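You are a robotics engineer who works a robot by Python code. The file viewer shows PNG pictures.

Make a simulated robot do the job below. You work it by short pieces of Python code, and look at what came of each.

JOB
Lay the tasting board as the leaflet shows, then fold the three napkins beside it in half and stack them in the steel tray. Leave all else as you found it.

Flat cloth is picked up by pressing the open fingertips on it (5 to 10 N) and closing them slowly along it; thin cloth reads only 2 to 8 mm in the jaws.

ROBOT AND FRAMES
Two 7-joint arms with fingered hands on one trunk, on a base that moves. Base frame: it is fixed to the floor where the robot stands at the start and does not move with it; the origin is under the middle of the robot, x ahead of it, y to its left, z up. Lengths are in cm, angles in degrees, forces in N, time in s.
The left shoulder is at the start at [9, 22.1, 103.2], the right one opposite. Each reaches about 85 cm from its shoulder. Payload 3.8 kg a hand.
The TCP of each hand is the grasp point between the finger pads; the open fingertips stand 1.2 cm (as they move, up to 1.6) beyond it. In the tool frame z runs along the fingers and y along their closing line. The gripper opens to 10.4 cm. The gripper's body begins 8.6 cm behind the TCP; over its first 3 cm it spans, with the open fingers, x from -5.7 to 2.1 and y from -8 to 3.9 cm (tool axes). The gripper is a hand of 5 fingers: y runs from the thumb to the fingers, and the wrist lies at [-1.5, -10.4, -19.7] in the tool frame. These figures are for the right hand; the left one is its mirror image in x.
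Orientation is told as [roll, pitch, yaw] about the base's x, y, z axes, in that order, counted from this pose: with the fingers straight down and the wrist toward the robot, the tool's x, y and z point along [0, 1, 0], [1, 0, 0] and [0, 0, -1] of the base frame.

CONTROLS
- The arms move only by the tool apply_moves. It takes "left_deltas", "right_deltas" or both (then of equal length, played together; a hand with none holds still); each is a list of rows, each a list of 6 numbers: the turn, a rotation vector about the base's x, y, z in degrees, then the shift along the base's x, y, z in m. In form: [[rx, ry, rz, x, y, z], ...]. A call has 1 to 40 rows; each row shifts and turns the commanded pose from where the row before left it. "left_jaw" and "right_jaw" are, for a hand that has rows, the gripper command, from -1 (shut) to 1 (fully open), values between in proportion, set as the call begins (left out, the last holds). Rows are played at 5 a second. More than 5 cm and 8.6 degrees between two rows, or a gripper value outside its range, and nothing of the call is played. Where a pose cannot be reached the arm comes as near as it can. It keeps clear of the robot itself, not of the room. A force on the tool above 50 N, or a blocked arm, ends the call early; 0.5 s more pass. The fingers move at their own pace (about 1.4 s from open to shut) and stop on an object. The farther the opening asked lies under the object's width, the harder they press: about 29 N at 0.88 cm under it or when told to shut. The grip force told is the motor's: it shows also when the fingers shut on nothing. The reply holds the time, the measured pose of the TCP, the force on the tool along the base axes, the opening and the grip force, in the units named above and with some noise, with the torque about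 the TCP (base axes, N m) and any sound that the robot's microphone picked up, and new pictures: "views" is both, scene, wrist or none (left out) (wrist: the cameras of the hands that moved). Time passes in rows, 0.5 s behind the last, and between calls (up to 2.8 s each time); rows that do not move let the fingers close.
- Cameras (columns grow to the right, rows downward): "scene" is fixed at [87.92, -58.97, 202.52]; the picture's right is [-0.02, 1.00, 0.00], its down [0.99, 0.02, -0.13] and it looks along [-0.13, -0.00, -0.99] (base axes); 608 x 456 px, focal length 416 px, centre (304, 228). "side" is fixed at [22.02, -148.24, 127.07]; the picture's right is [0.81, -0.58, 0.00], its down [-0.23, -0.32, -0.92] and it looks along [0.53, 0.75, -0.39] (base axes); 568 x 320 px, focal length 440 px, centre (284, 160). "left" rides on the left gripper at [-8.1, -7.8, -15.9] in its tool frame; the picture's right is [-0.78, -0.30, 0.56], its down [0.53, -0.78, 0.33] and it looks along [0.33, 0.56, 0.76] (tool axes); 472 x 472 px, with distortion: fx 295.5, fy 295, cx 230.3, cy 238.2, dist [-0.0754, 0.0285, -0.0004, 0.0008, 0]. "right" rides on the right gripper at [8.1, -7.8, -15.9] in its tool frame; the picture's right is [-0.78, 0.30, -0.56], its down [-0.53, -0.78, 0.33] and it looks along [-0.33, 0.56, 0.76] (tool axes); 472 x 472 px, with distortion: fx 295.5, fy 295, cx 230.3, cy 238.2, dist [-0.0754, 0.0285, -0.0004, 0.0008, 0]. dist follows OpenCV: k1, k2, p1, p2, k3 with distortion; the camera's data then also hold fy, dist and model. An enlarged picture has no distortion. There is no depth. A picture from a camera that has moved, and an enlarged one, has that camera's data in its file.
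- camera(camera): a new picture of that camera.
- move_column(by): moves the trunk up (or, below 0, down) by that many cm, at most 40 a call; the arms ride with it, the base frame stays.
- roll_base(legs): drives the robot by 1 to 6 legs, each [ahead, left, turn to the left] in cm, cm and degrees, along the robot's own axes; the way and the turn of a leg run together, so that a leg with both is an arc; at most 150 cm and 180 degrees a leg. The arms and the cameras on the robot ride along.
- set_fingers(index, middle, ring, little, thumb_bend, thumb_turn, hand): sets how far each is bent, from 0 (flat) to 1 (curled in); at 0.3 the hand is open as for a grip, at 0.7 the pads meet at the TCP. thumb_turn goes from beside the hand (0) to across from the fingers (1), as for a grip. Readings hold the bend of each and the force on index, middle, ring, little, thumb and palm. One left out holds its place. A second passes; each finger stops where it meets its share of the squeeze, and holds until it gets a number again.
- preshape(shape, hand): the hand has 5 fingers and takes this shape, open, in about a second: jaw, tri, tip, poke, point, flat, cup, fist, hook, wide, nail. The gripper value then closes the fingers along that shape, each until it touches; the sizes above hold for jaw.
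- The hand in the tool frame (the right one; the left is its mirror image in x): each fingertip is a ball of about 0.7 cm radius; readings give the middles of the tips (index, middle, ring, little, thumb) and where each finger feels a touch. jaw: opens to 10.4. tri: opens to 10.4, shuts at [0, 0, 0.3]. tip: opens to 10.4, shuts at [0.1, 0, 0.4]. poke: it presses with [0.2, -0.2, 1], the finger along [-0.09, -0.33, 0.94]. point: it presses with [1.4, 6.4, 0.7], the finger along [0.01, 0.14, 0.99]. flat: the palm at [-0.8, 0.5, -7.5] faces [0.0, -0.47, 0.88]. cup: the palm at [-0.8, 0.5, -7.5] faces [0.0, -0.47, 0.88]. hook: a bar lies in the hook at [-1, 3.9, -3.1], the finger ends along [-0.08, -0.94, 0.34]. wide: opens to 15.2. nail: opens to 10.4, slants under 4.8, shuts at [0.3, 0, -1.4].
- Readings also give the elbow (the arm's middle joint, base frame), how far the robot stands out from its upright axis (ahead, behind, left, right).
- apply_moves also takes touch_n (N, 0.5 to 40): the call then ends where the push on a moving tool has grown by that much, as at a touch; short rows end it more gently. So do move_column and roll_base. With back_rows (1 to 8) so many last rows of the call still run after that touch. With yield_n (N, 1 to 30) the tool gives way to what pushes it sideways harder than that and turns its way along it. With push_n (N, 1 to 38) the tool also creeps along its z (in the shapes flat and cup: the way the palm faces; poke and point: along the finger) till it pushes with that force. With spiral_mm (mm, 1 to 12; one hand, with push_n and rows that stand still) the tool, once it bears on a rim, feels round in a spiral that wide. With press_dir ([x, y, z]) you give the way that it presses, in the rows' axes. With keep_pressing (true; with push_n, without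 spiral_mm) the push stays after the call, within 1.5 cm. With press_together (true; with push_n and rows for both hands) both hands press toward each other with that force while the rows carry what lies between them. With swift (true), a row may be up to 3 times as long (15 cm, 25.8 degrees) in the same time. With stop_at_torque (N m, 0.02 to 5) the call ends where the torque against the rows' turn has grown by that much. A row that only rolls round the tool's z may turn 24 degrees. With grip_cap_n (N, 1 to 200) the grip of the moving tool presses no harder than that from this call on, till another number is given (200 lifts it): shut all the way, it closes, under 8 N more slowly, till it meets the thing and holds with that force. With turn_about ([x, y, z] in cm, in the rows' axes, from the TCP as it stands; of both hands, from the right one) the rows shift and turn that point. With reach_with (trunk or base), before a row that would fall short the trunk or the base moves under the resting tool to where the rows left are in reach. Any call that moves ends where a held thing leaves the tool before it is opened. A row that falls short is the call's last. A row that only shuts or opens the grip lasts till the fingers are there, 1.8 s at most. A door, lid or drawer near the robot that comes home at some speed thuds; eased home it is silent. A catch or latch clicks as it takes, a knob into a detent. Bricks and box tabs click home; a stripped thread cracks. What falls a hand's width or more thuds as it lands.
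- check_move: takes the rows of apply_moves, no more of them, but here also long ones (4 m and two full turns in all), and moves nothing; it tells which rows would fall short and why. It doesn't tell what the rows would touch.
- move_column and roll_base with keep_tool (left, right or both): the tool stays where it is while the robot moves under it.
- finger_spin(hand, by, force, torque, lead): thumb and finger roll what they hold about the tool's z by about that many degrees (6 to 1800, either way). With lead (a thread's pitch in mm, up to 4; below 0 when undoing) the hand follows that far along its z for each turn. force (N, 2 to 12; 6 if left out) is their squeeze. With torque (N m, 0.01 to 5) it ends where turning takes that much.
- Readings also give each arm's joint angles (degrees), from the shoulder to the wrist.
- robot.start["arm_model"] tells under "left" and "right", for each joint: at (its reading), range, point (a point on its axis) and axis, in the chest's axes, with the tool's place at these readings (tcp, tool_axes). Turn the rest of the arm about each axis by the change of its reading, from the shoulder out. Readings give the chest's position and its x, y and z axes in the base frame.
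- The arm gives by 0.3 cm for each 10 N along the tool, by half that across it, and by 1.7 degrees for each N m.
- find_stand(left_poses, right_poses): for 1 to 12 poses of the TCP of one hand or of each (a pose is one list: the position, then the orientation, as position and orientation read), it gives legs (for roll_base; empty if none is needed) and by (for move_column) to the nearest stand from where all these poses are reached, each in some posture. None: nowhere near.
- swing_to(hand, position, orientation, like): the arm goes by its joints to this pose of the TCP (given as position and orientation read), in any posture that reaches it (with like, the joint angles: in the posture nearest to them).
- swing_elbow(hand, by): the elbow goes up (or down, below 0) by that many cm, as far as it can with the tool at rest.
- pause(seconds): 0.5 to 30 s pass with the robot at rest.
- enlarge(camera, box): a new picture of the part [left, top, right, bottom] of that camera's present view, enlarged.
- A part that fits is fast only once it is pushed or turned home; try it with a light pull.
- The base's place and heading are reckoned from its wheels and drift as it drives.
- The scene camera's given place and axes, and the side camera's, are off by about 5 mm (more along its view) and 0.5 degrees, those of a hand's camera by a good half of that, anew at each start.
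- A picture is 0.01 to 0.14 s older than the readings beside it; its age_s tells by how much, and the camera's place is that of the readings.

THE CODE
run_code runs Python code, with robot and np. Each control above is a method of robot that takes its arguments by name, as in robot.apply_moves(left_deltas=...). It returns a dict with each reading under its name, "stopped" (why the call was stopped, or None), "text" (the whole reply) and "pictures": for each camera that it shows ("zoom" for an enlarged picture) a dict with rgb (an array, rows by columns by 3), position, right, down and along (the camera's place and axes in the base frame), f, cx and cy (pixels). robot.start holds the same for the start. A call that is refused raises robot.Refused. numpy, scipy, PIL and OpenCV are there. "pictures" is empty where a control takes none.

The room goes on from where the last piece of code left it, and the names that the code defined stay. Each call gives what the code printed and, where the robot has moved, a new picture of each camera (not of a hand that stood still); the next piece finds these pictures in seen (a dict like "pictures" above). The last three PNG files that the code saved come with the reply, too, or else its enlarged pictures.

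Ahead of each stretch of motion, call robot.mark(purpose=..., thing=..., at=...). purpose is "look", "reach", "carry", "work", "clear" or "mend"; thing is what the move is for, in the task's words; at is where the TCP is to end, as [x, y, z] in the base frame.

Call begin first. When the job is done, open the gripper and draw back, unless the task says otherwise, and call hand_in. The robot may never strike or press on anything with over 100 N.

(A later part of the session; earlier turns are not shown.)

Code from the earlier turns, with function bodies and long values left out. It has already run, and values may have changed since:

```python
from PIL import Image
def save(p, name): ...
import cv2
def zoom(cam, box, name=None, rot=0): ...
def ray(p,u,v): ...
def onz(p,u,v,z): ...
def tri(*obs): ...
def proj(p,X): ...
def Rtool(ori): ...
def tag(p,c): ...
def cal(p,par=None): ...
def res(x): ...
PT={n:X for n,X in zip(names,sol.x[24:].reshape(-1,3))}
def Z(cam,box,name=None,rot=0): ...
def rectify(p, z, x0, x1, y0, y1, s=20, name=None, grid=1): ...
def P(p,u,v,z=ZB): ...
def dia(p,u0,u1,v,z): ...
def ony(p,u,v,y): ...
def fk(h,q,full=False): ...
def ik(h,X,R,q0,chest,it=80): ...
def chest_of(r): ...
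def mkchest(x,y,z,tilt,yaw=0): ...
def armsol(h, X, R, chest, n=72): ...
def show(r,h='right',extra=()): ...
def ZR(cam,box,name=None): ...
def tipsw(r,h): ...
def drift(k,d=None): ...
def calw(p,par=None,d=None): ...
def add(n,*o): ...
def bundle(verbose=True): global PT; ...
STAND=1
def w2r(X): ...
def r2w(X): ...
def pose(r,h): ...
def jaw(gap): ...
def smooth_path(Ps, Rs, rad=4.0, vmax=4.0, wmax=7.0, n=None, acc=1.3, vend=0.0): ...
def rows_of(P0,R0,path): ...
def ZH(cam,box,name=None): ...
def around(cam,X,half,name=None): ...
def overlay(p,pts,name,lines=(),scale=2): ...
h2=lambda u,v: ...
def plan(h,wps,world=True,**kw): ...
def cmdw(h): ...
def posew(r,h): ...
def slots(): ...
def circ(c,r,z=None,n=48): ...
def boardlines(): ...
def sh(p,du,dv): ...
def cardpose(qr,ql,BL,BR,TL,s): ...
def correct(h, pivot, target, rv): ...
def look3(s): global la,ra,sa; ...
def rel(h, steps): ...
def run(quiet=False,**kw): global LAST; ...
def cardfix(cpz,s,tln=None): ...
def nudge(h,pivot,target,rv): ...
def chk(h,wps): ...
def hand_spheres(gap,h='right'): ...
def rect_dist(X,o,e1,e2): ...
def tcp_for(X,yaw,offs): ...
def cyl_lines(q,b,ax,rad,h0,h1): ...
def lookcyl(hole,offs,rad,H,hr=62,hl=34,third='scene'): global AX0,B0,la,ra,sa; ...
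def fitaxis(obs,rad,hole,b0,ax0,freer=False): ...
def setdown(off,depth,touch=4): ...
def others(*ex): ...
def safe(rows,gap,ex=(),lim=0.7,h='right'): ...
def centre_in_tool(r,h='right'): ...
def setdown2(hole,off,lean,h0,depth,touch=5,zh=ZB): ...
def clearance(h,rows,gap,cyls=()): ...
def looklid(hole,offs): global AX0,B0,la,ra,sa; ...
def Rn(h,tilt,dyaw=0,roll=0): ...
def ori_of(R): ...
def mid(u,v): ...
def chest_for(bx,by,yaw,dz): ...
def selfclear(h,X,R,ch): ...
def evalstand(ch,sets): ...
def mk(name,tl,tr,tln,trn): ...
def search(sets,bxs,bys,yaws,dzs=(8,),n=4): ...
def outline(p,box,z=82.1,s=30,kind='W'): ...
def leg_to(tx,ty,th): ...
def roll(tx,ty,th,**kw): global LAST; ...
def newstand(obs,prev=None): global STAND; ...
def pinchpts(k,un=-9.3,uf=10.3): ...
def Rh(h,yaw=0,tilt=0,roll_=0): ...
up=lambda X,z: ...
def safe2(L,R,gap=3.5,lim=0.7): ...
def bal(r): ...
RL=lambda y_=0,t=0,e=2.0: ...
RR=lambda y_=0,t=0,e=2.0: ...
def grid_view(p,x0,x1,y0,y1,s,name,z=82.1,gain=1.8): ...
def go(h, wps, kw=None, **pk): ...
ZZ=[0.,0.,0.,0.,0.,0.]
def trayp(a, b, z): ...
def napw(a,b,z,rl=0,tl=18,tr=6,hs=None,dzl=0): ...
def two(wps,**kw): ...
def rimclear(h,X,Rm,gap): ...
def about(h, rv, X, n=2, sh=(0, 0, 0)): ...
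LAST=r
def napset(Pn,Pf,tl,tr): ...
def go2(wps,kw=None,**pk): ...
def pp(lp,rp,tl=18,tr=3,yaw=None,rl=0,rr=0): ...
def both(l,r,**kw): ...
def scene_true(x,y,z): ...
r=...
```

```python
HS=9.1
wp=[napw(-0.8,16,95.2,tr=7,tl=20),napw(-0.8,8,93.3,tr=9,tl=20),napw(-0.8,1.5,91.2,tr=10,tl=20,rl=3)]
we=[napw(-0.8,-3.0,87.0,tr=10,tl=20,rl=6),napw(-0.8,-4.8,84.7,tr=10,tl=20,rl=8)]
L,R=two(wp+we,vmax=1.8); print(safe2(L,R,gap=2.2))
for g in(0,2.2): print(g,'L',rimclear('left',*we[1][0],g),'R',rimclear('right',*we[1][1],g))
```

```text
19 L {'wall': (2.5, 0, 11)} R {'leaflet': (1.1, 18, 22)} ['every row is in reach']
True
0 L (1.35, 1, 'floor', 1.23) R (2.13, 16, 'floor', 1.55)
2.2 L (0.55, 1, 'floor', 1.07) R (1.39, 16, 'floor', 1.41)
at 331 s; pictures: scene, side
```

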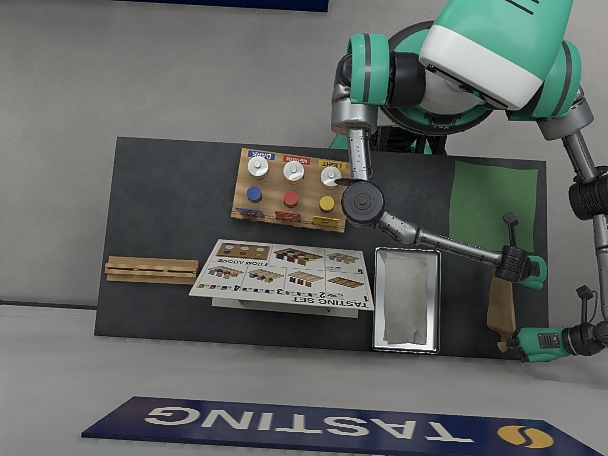

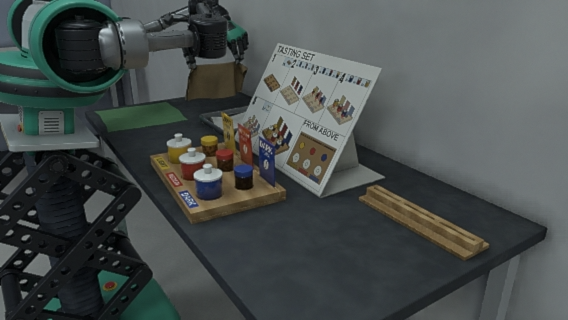

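```python
robot.mark(purpose='carry',thing='brown napkin',at=list(trayp(8.3,2.0,91.4)))
wp=[napw(-0.8,16,95.2,tr=7,tl=20),napw(-0.8,8,93.3,tr=9,tl=20),napw(-0.8,2.0,91.4,tr=10,tl=20,rl=2)]
r=go2(wp,vmax=1.8)
for h in('left','right'): print(h,r[h+'_fingertips'])
p=around('left',trayp(5,4,84),200,'a2.png')
p=around('right',trayp(-7,4,84),200,'a3.png')
ZR('scene',[350,235,470,365],'a1.png')
```

```text
left t 334.7 world [101.64 -27.85  91.13] cmd [101.61 -27.73  91.4 ] ori [20.0, 1.9, -92.6] F [0.0, -0.2, 0.1]  gap 0.0 grip 7.0 [0.0, 0.0, 0.0, 0.1, 0.1, 0.0] q [79.6, 12.8, -56.7, 61.4, 76.8, -68.5, -61.1] elbow [70.68, -0.82, 104.29]
right t 334.7 world [ 83.44 -27.3   91.35] cmd [ 83.42 -27.12  91.4 ] ori [-9.6, -1.4, 87.7] F [0.7, 0.0, -0.2]  gap 0.0 grip 14.7 [0.1, 0.0, 0.1, 0.0, 0.0, 0.0] q [89.5, 44.9, -81.6, 110.0, 93.2, -55.2, -30.1] elbow [64.4, -67.29, 109.16]
left [[-1.07, 0.42, 0.47], [0.85, -0.45, 0.17], [2.53, -0.35, -6.55], [3.71, -0.56, -7.0], [-0.22, -0.21, 0.32]]
right [[0.73, 0.12, 0.41], [-1.2, 0.42, 0.55], [-2.48, -0.39, -6.5], [-3.68, -0.48, -7.0], [-0.38, -0.69, 0.41]]
at 335 s; pictures: scene, right, left, side, a2.png, a3.png, a1.png
```

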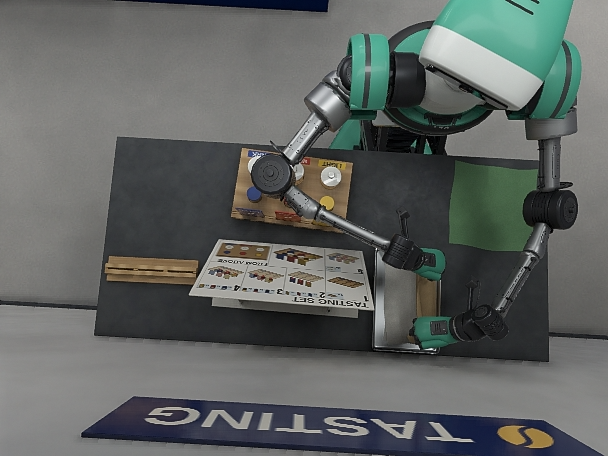

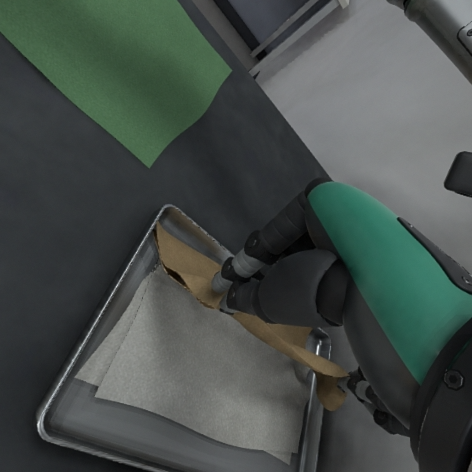

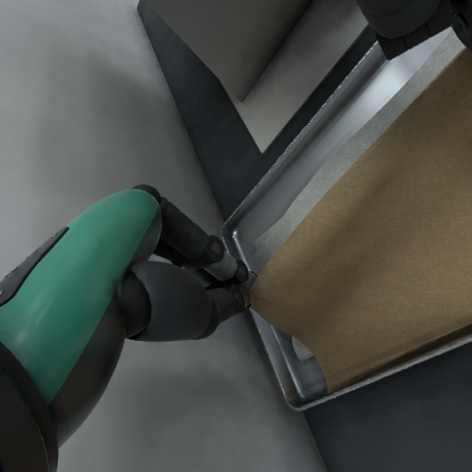

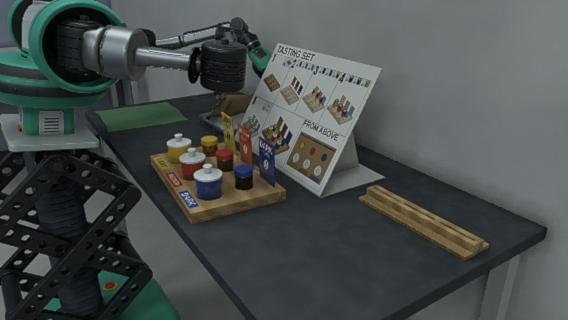

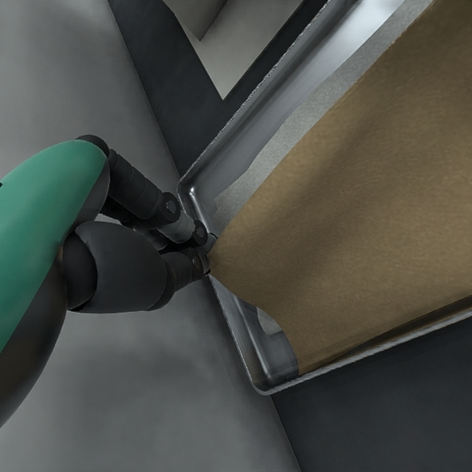

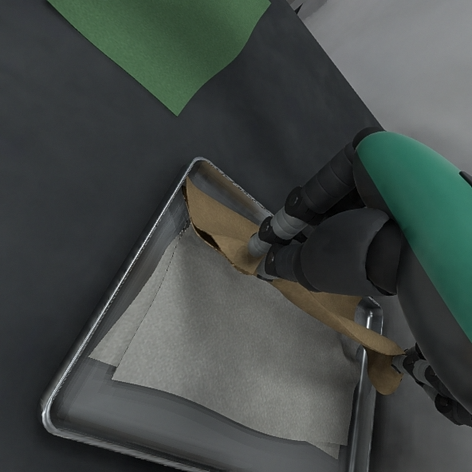

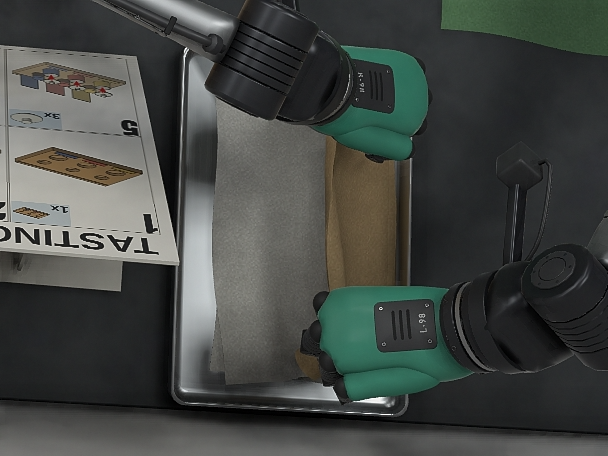

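```python
robot.mark(purpose='carry',thing='brown napkin',at=list(trayp(8.7,-4.8,84.8)))
we=[napw(-0.5,-1.0,89.9,tr=11,tl=20,rl=3),napw(-0.3,-3.7,87.0,tr=12,tl=20,rl=4),napw(-0.3,-4.8,84.8,tr=12,tl=20,rl=4)]
L,R=two(we,vmax=1.3)
if safe2(L,R,gap=2.2):
    r=go2(we,vmax=1.3)
p=around('left',trayp(5,0,83),200,'a2.png')
p=around('right',trayp(-7,0,83),200,'a3.png')
ps=ZR('scene',[365,245,450,355])
grid_view(ps,77,110,-41,-18,28,'g.png',z=82.9,gain=1.5)
```

```text
9 L {'wall': (2.5, 5, 11)} R {'leaflet': (1.6, 8, 22)} ['every row is in reach']
left t 337.1 world [102.05 -34.51  84.51] cmd [101.89 -34.54  84.8 ] ori [20.1, 3.9, -92.5] F [-0.2, 0.1, 0.2]  gap 0.0 grip 6.7 [0.1, 0.1, 0.0, 0.1, 0.0, 0.0] q [78.3, -0.7, -60.2, 45.2, 72.2, -60.8, -64.3] elbow [70.34, -7.43, 103.62]
right t 337.1 world [ 83.66 -34.24  84.71] cmd [ 83.7  -33.94  84.8 ] ori [-11.6, -3.6, 87.8] F [0.9, 0.5, 0.2]  gap 0.0 grip 15.2 [0.0, 0.0, 0.1, 0.0, 0.0, 0.0] q [80.2, 57.2, -82.8, 111.7, 95.7, -46.8, -46.0] elbow [59.3, -71.66, 107.04]
at 337 s; pictures: scene, right, left, side, a2.png, a3.png, g.png
```

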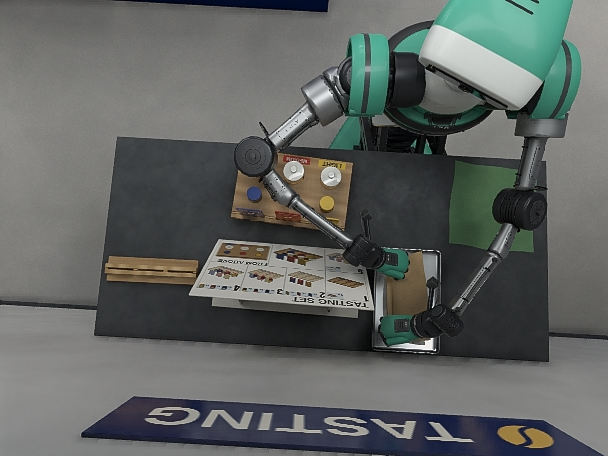

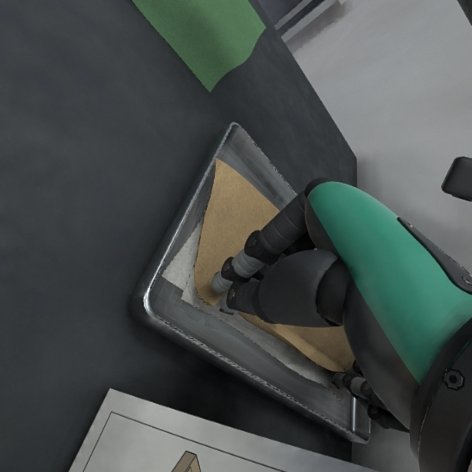

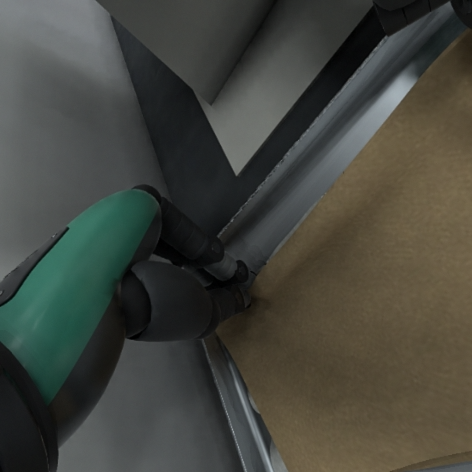

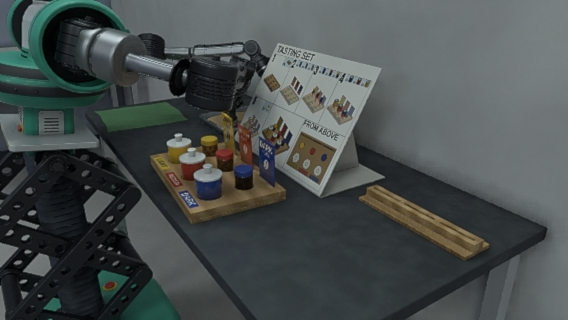

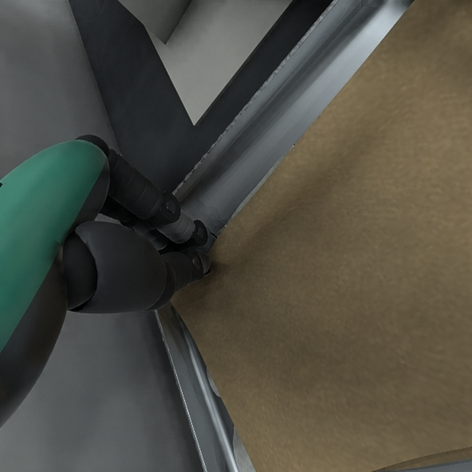

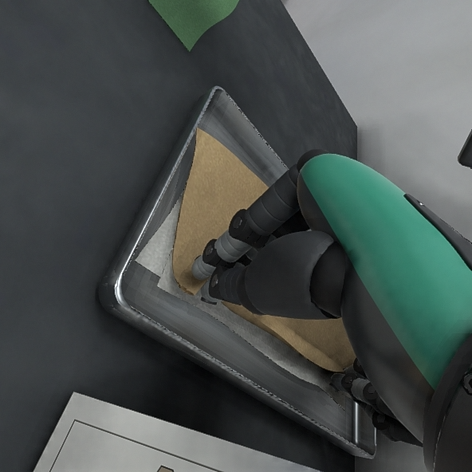

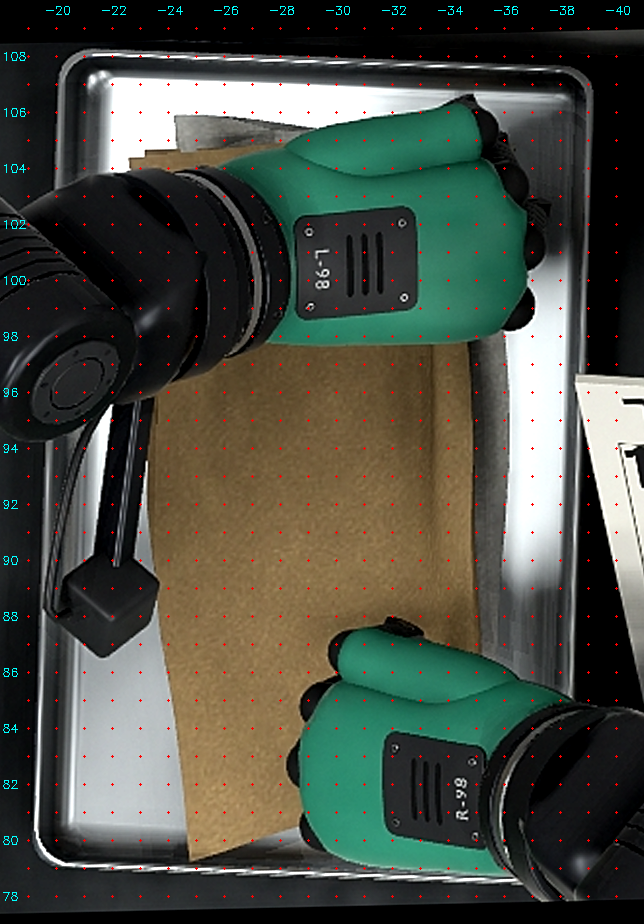

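```python
robot.mark(purpose='clear',thing='brown napkin',at=list(trayp(7,0,91)))
r=run(left_deltas=rel('left',[[0.25,0,0.1],[0.25,0,0.15],[0,0,0.2]]),right_deltas=rel('right',[[0.25,0,0.1],[0.25,0,0.1],[0,0,0.1]]),left_jaw=jaw(2.0),right_jaw=jaw(2.0))
wp=[napw(0,-5.3,85.7,tr=12,tl=20,rl=4),napw(0,-6.8,86.6,tr=12,tl=20,rl=3),napw(-1,-5.5,89.5,tr=11,tl=19,rl=2),napw(-5,7,92,tr=8,tl=16,rl=0)]
L,R=two(wp,vmax=2.2,rad=1.0)
if safe2(L,R,gap=2.0):
    r=go2(wp,vmax=2.2,rad=1.0)
p=around('left',trayp(5,0,83),200,'a2.png')
p=around('right',trayp(-7,0,83),200,'a3.png')
ps=ZR('scene',[365,245,450,355])
grid_view(ps,77,110,-41,-18,28,'g.png',z=82.9,gain=1.5)
```

```text
left t 338.3 world [102.62 -34.6   85.02] cmd [102.39 -34.54  85.25] ori [20.1, 3.9, -92.5] F [0.4, -0.2, 0.6]  gap 1.97 grip 0.1 [0.1, 0.0, 0.0, 0.1, 0.0, 0.0] q [79.5, -1.9, -59.5, 42.4, 72.8, -61.1, -65.8] elbow [70.99, -8.4, 104.36]
right t 338.3 world [ 84.21 -34.21  84.91] cmd [ 84.2  -33.94  85.1 ] ori [-11.7, -3.7, 87.9] F [0.0, -1.5, -0.8]  gap 2.0 grip 0.1 [0.0, 0.0, 0.0, 0.0, 0.0, 0.0] q [80.5, 56.3, -82.4, 110.4, 96.3, -47.4, -46.5] elbow [59.32, -71.38, 106.92]
10 L {'wall': (2.2, 0, 11)} R {'leaflet': (1.6, 0, 22)} ['every row is in reach']
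left t 341.0 world [ 97.81 -22.47  91.77] cmd [ 97.58 -22.59  92.  ] ori [16.4, 0.2, -92.6] F [0.3, -0.2, 0.2]  gap 1.98 grip 0.0 [0.0, 0.0, 0.1, 0.0, 0.0, 0.0] q [77.9, 26.4, -58.8, 76.2, 85.3, -70.0, -56.8] elbow [68.78, 6.11, 104.21]
right t 341.0 world [ 79.35 -22.18  92.05] cmd [ 79.39 -21.99  92.  ] ori [-7.4, 0.3, 87.7] F [0.3, 0.2, -0.2]  gap 2.02 grip 0.0 [0.0, 0.0, 0.0, 0.0, 0.1, 0.0] q [91.3, 37.7, -82.6, 113.4, 87.6, -57.6, -16.7] elbow [66.62, -64.46, 109.56]
at 341 s; pictures: scene, right, left, side, a2.png, a3.png, g.png
```

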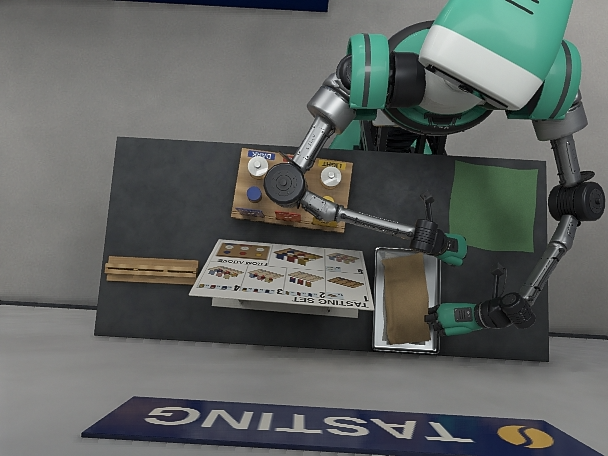

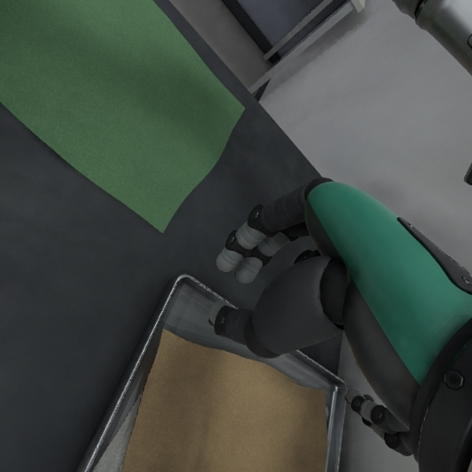

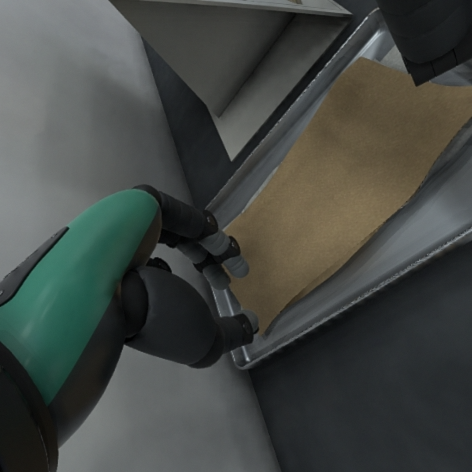

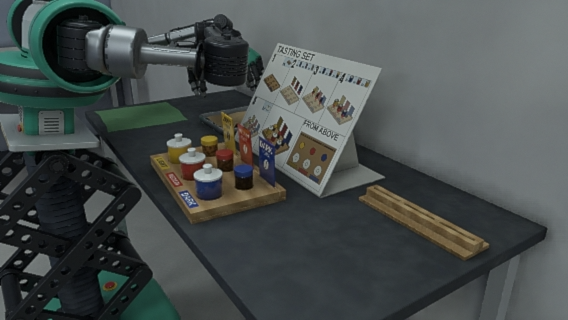

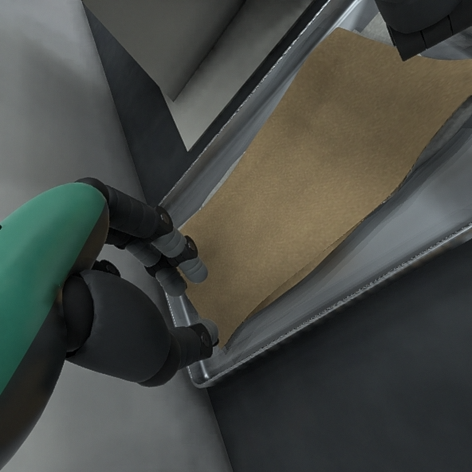

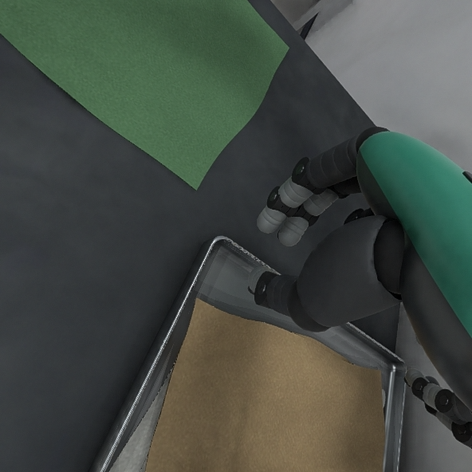

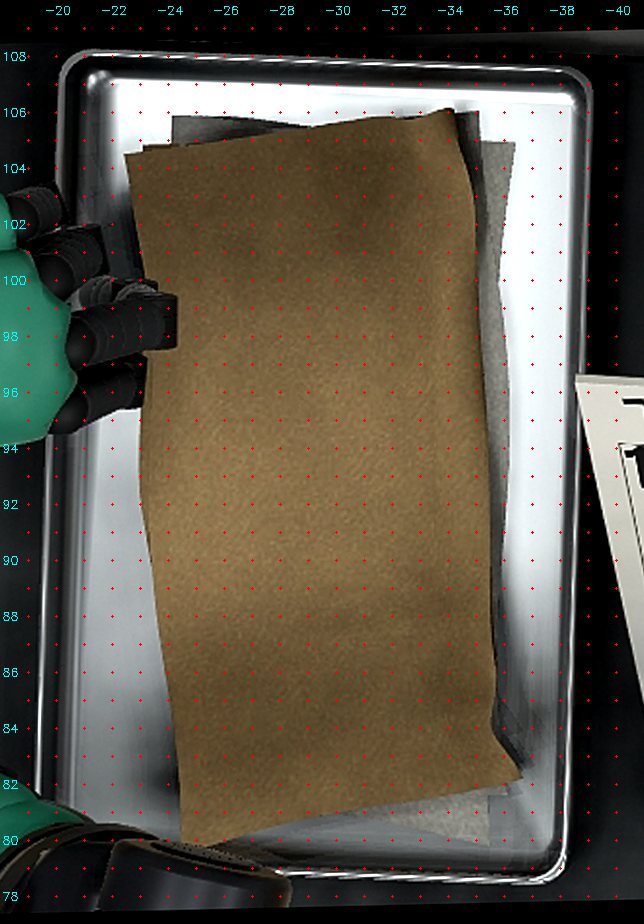

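```python
around('right',[81,-25,83],60,'a3.png')
around('left',[97,-24,83],110,'a2.png')
around('side',[82,-27,83],20,'a1.png')
```

```text
at 341 s; pictures: a3.png, a2.png, a1.png
```

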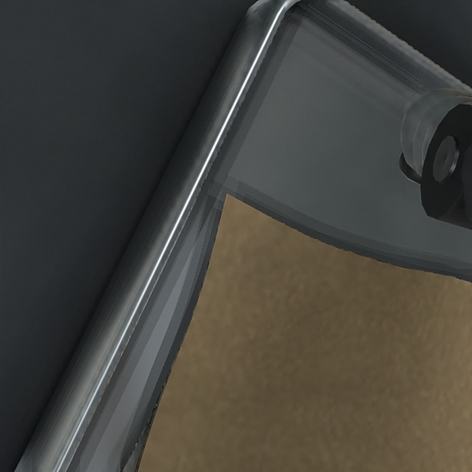

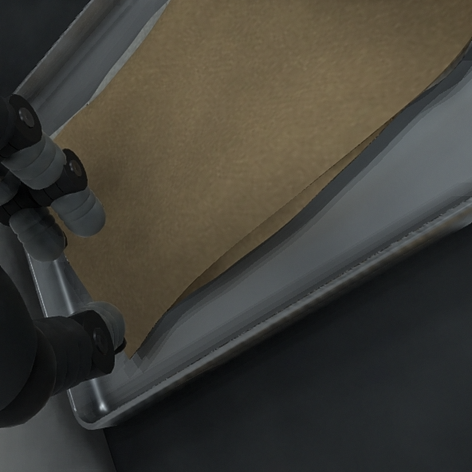

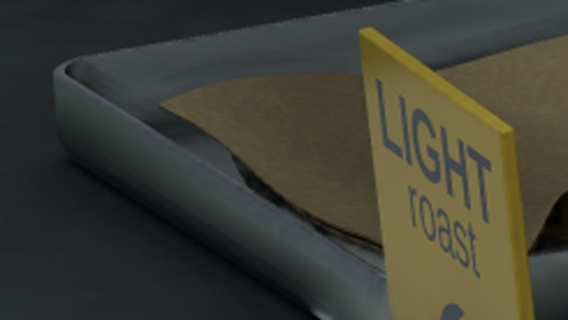

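```python
def enh(p,name,g=3.0,pts=(),gam=0.7):
    im=p['rgb'].astype(float)/255; im=np.clip(im*g,0,1)**gam; im=(im*255).astype(np.uint8).copy()
    im=cv2.resize(im,None,fx=1.7,fy=1.7,interpolation=cv2.INTER_CUBIC)
    for X in pts:
        u,v=proj(calw(p),np.array(X))[0]; cv2.circle(im,(int(u*1.7),int(v*1.7)),4,(255,0,0),1)
    Image.fromarray(im).save(name)
p=around('side',[81,-27,83],14)
enh(p,'a1.png',pts=[(81.6,-23.9,82.6),(79.7,-24.5,83.3),(80,-35.3,82.3)])
p=around('right',[81,-27,83],70)
enh(p,'a2.png',g=2,pts=[(81.6,-23.9,82.6),(79.7,-24.5,83.3)])
p=around('left',[84,-24,83],60)
enh(p,'a3.png',g=2,pts=[(81.6,-23.9,82.6),(79.7,-24.5,83.3)])
```

```text
at 341 s; pictures: a1.png, a2.png, a3.png
```

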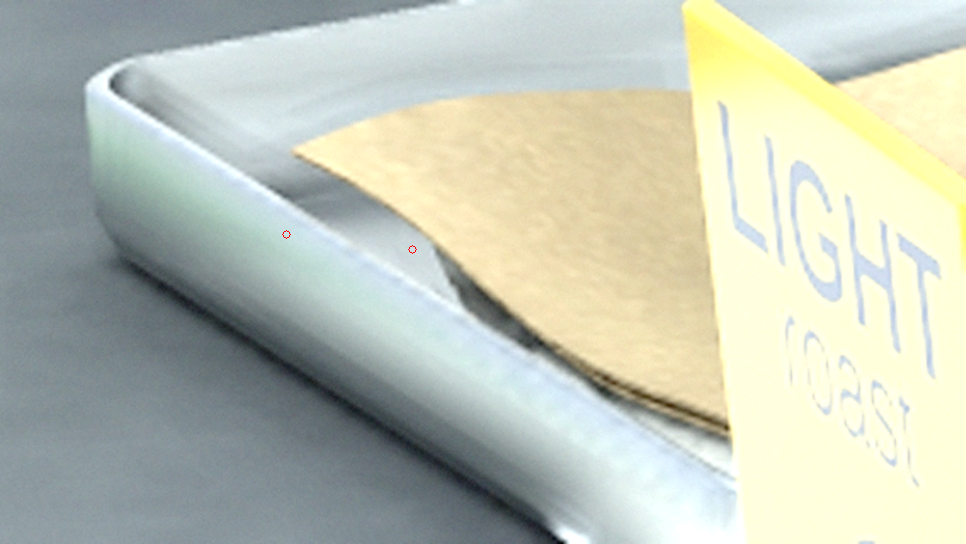

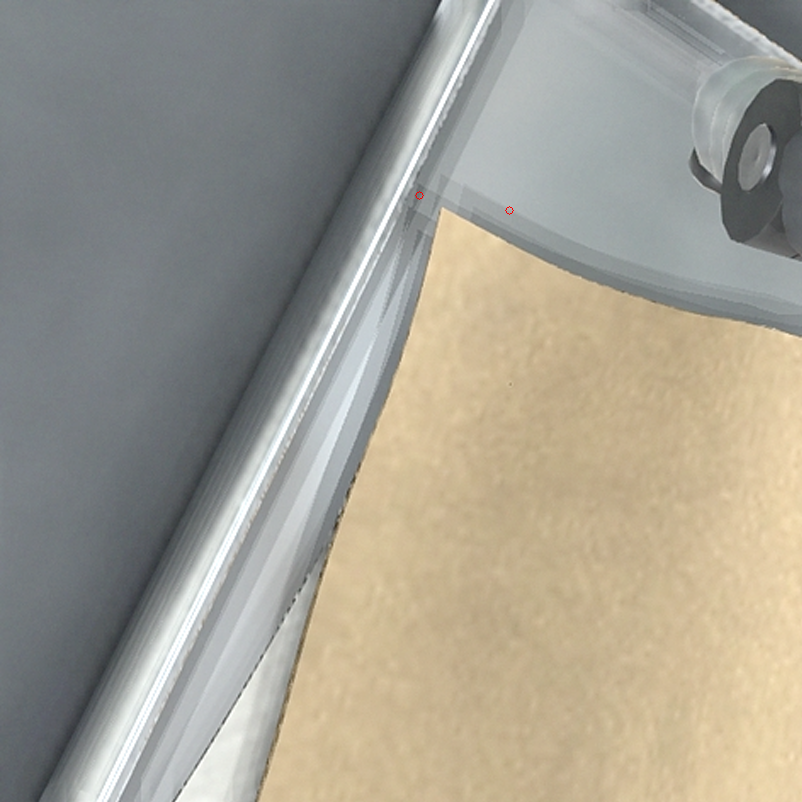

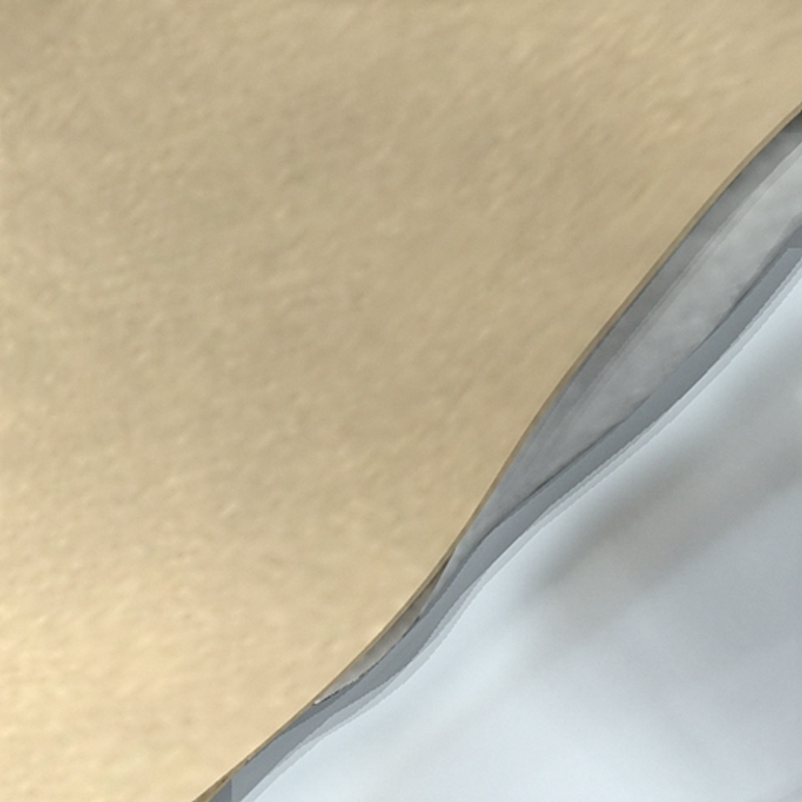

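```python
ps=ZR('scene',[440,145,560,265]); grid_view(ps,49,82,-19,13,26,'g.png',gain=1.6)
NG,axG,latG,yawG=napset((56.0,-2.0),(75.2,-4.0),2,2)
b=r2w(np.array([*LAST['robot x, y, heading'][:2],0])); print('base',b,yawG)
for S in((21,-17),(21,-21),(21,-24),(24,-21),(24,-24),(18,-24),(27,-23)):
    off=np.array([b[0]-S[0],b[1]-S[1],0])
    ws=[NG(0.8,-0.8,88,88),NG(0.8,-0.8,83.3,83.3),NG(3.9,-3.9,83.3,83.3),NG(1.5,-1.5,83.3,83.3),NG(0,0,97,97)]
    ws=[((w[0][0]+off,w[0][1]),(w[1][0]+off,w[1][1])) for w in ws]
    L,R=two(ws,vmax=4.5)
    ck=robot.check_move(left_deltas=L,right_deltas=R)['text']; print(S,[l for l in ck.split('\n') if 'fingertips at' not in l])
```

```text
base [ 35.96 -25.78   0.  ] -5.946863053973499
(21, -17) ['every row is in reach']
(21, -21) ['every row is in reach']
(21, -24) ['every row is in reach']
(24, -21) ['every row is in reach']
(24, -24) ['every row is in reach']
(18, -24) ['every row is in reach']
(27, -23) ['every row is in reach']
at 341 s; pictures: scene, side, g.png
```

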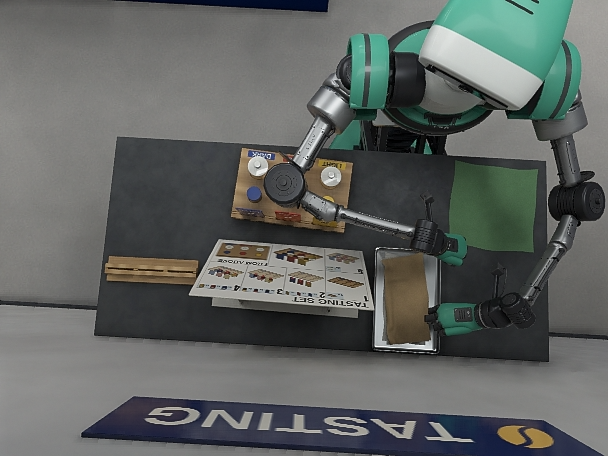

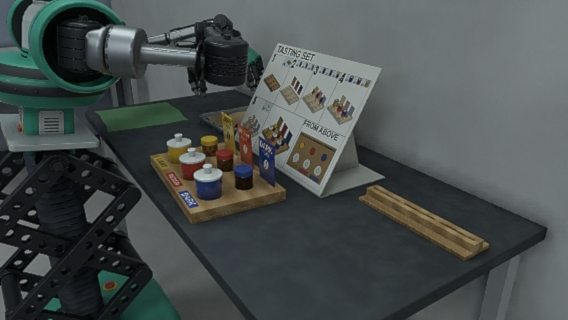

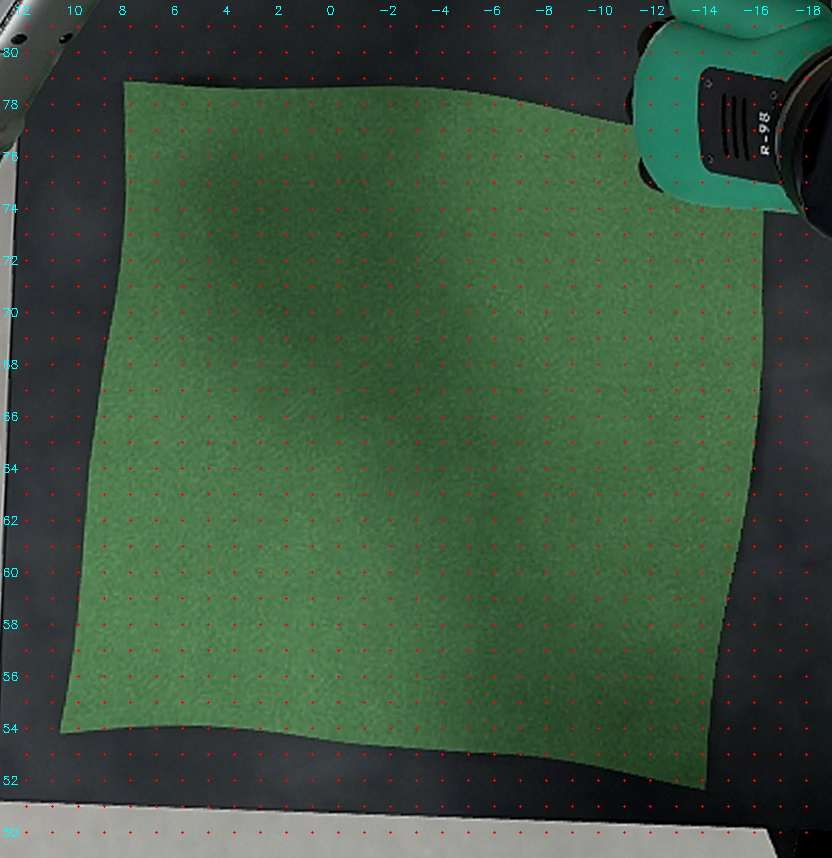

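```python
robot.mark(purpose='reach',thing='green napkin',at=[83.6,-19.6,92])
r=roll(22,-23,0)
pl=tag(seen['left'],'left'); pr=tag(seen['right'],'right'); pl['stand']=STAND; pr['stand']=STAND
for n in ['G nr','G nl','G fl','G fr']: print(n,np.round(proj(calw(pr),PT[n])[0],1))
print(np.round(proj(calw(pl),PT['board far-left top'])[0],1))
zr=ZH('right',[40,0,330,290],'a2.png')
for n in ['G nr','G nl','G fl','G fr']: print(n,np.round(proj(calw(zr),PT[n])[0],1))
p=around('left',[82,-25,83],70); enh(p,'a3.png',g=2,pts=[(81.6,-23.9,82.6),(79.7,-24.5,83.3)])
```

```text
leg [-14.    2.8   0.2] now [22.95, -22.93, -0.8] None [('left', array([ 84.6 , -20.36,  92.  ]), [84.18, -20.81, 91.9]), ('right', array([ 66.41, -19.57,  92.  ]), [66.1, -20.35, 92.24])]
G nr [-133.5   -9.2]
G nl [103.7 -57.9]
G fl [245.2 109.6]
G fr [162.8 234.7]
[353.1 -74.5]
G nr [ 21.5 268.2]
G nl [238.9  86.3]
G fl [417.3 304.6]
G fr [342.3 523.3]
at 343 s; pictures: scene, right, left, side, a2.png, a3.png
```

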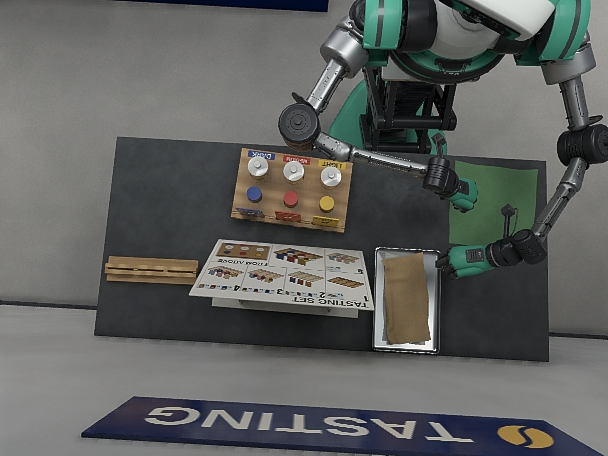

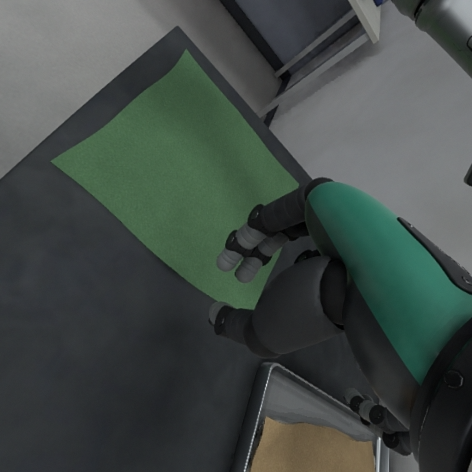

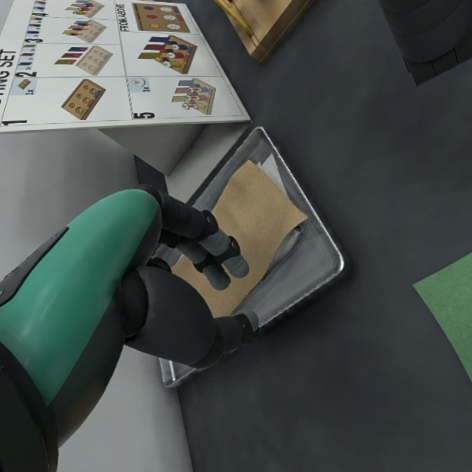

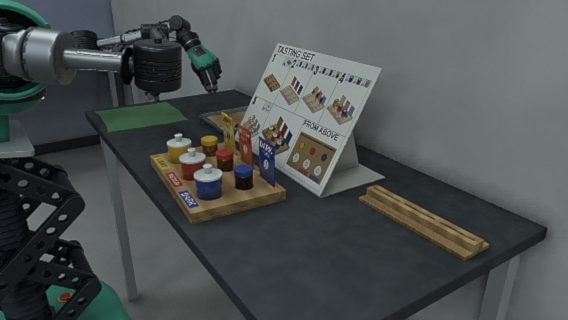

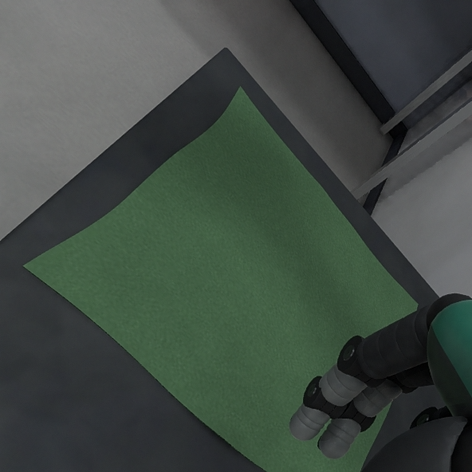

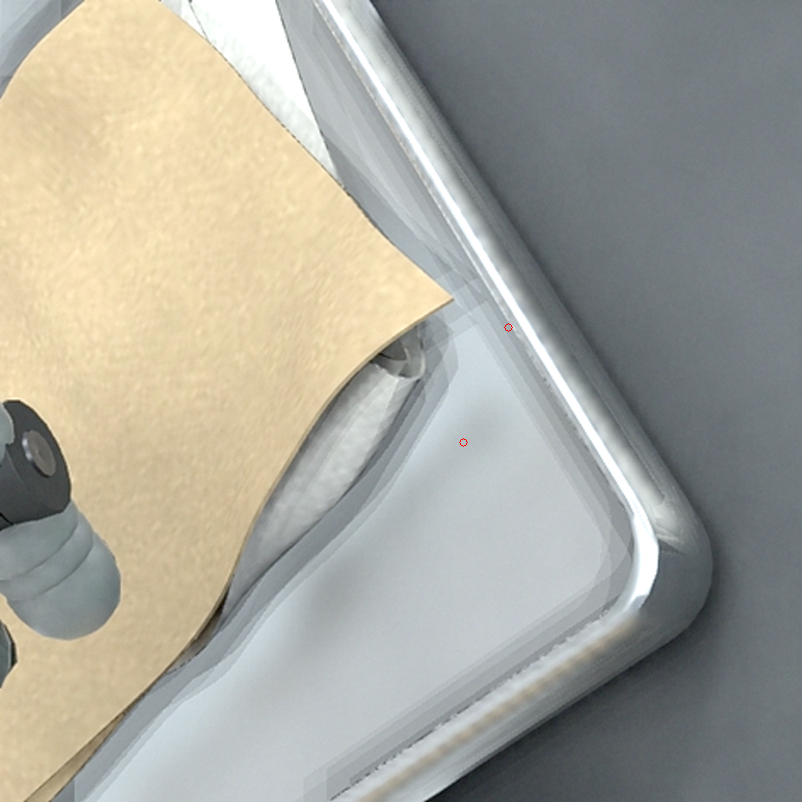

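```python
pl=tag(seen['left'],'left'); pl['stand']=STAND
print(proj(calw(pl),PT['G fr']))
newstand([(zr,[('G nr',23,265.5),('G nl',240,86),('G fl',418,305)]),(pl,[('G fr',412.5,284.5)])])
NG,axG,latG,yawG=napset((56.2,-2.03),(75.5,-4.08),2,2)
robot.mark(purpose='reach',thing='green napkin',at=list(NG(0.8,-0.8,83.7,83.7)[0][0]))
wp=[NG(-1.5,-3,88,88,1,-1),NG(0.8,-0.8,85.5,85.5,2,-2),NG(0.8,-0.8,83.75,83.75,2,-2)]
L,R=two(wp,vmax=3.2)
if safe2(L,R,gap=10.4):
    r=run(left_deltas=L,right_deltas=R,left_jaw=1,right_jaw=1)
    for h in('left','right'): print(h,r[h+'_shape'],[np.round(r2w(t),2) for t in tipsw(r,h)[[0,1,4]]])
    p=around('left',[82,-25,83],70); enh(p,'a3.png',g=2)
    ps=ZR('scene',[365,245,450,355]); grid_view(ps,77,110,-41,-18,28,'g.png',z=82.9,gain=1.5)
```

```text
[[414.21 283.59]]
drift [-0.52  0.28  0.97] -> [-0.52  0.06  1.15] res [-0.06  0.05 -0.06  0.02  0.02 -0.    0.11 -0.06]
10 L {} R {} ['every row is in reach']
left t 345.8 world [75.34 -3.69 83.47] cmd [75.58 -3.28 83.75] ori [2.1, 1.9, -97.1] F [0.3, -0.2, -0.5]  gap 10.43 grip 0.0 [0.1, 0.0, 0.0, 0.1, 0.1, 0.0] q [64.9, 46.9, -54.8, 83.5, 98.3, -80.5, -70.1] elbow [48.36, 18.37, 101.98]
right t 345.8 world [55.84 -3.54 83.8 ] cmd [56.12 -2.83 83.75] ori [-1.7, 2.4, 83.2] F [-0.1, 0.5, 1.1]  gap 9.7 grip 0.0 [0.1, 0.1, 0.0, 0.0, 0.0, 0.1] q [85.7, 7.5, -92.9, 103.6, 65.3, -55.4, 15.4] elbow [56.86, -46.65, 105.59]
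left tri [array([73.88, -9.46, 82.94]), array([75.62, -9.61, 82.92]), array([75.94,  2.28, 83.52])]
right tri [array([55.43,  2.13, 83.22]), array([57.3 ,  2.25, 83.2 ]), array([55.24, -9.49, 83.9 ])]
at 347 s; pictures: scene, right, left, side, a3.png, g.png
```

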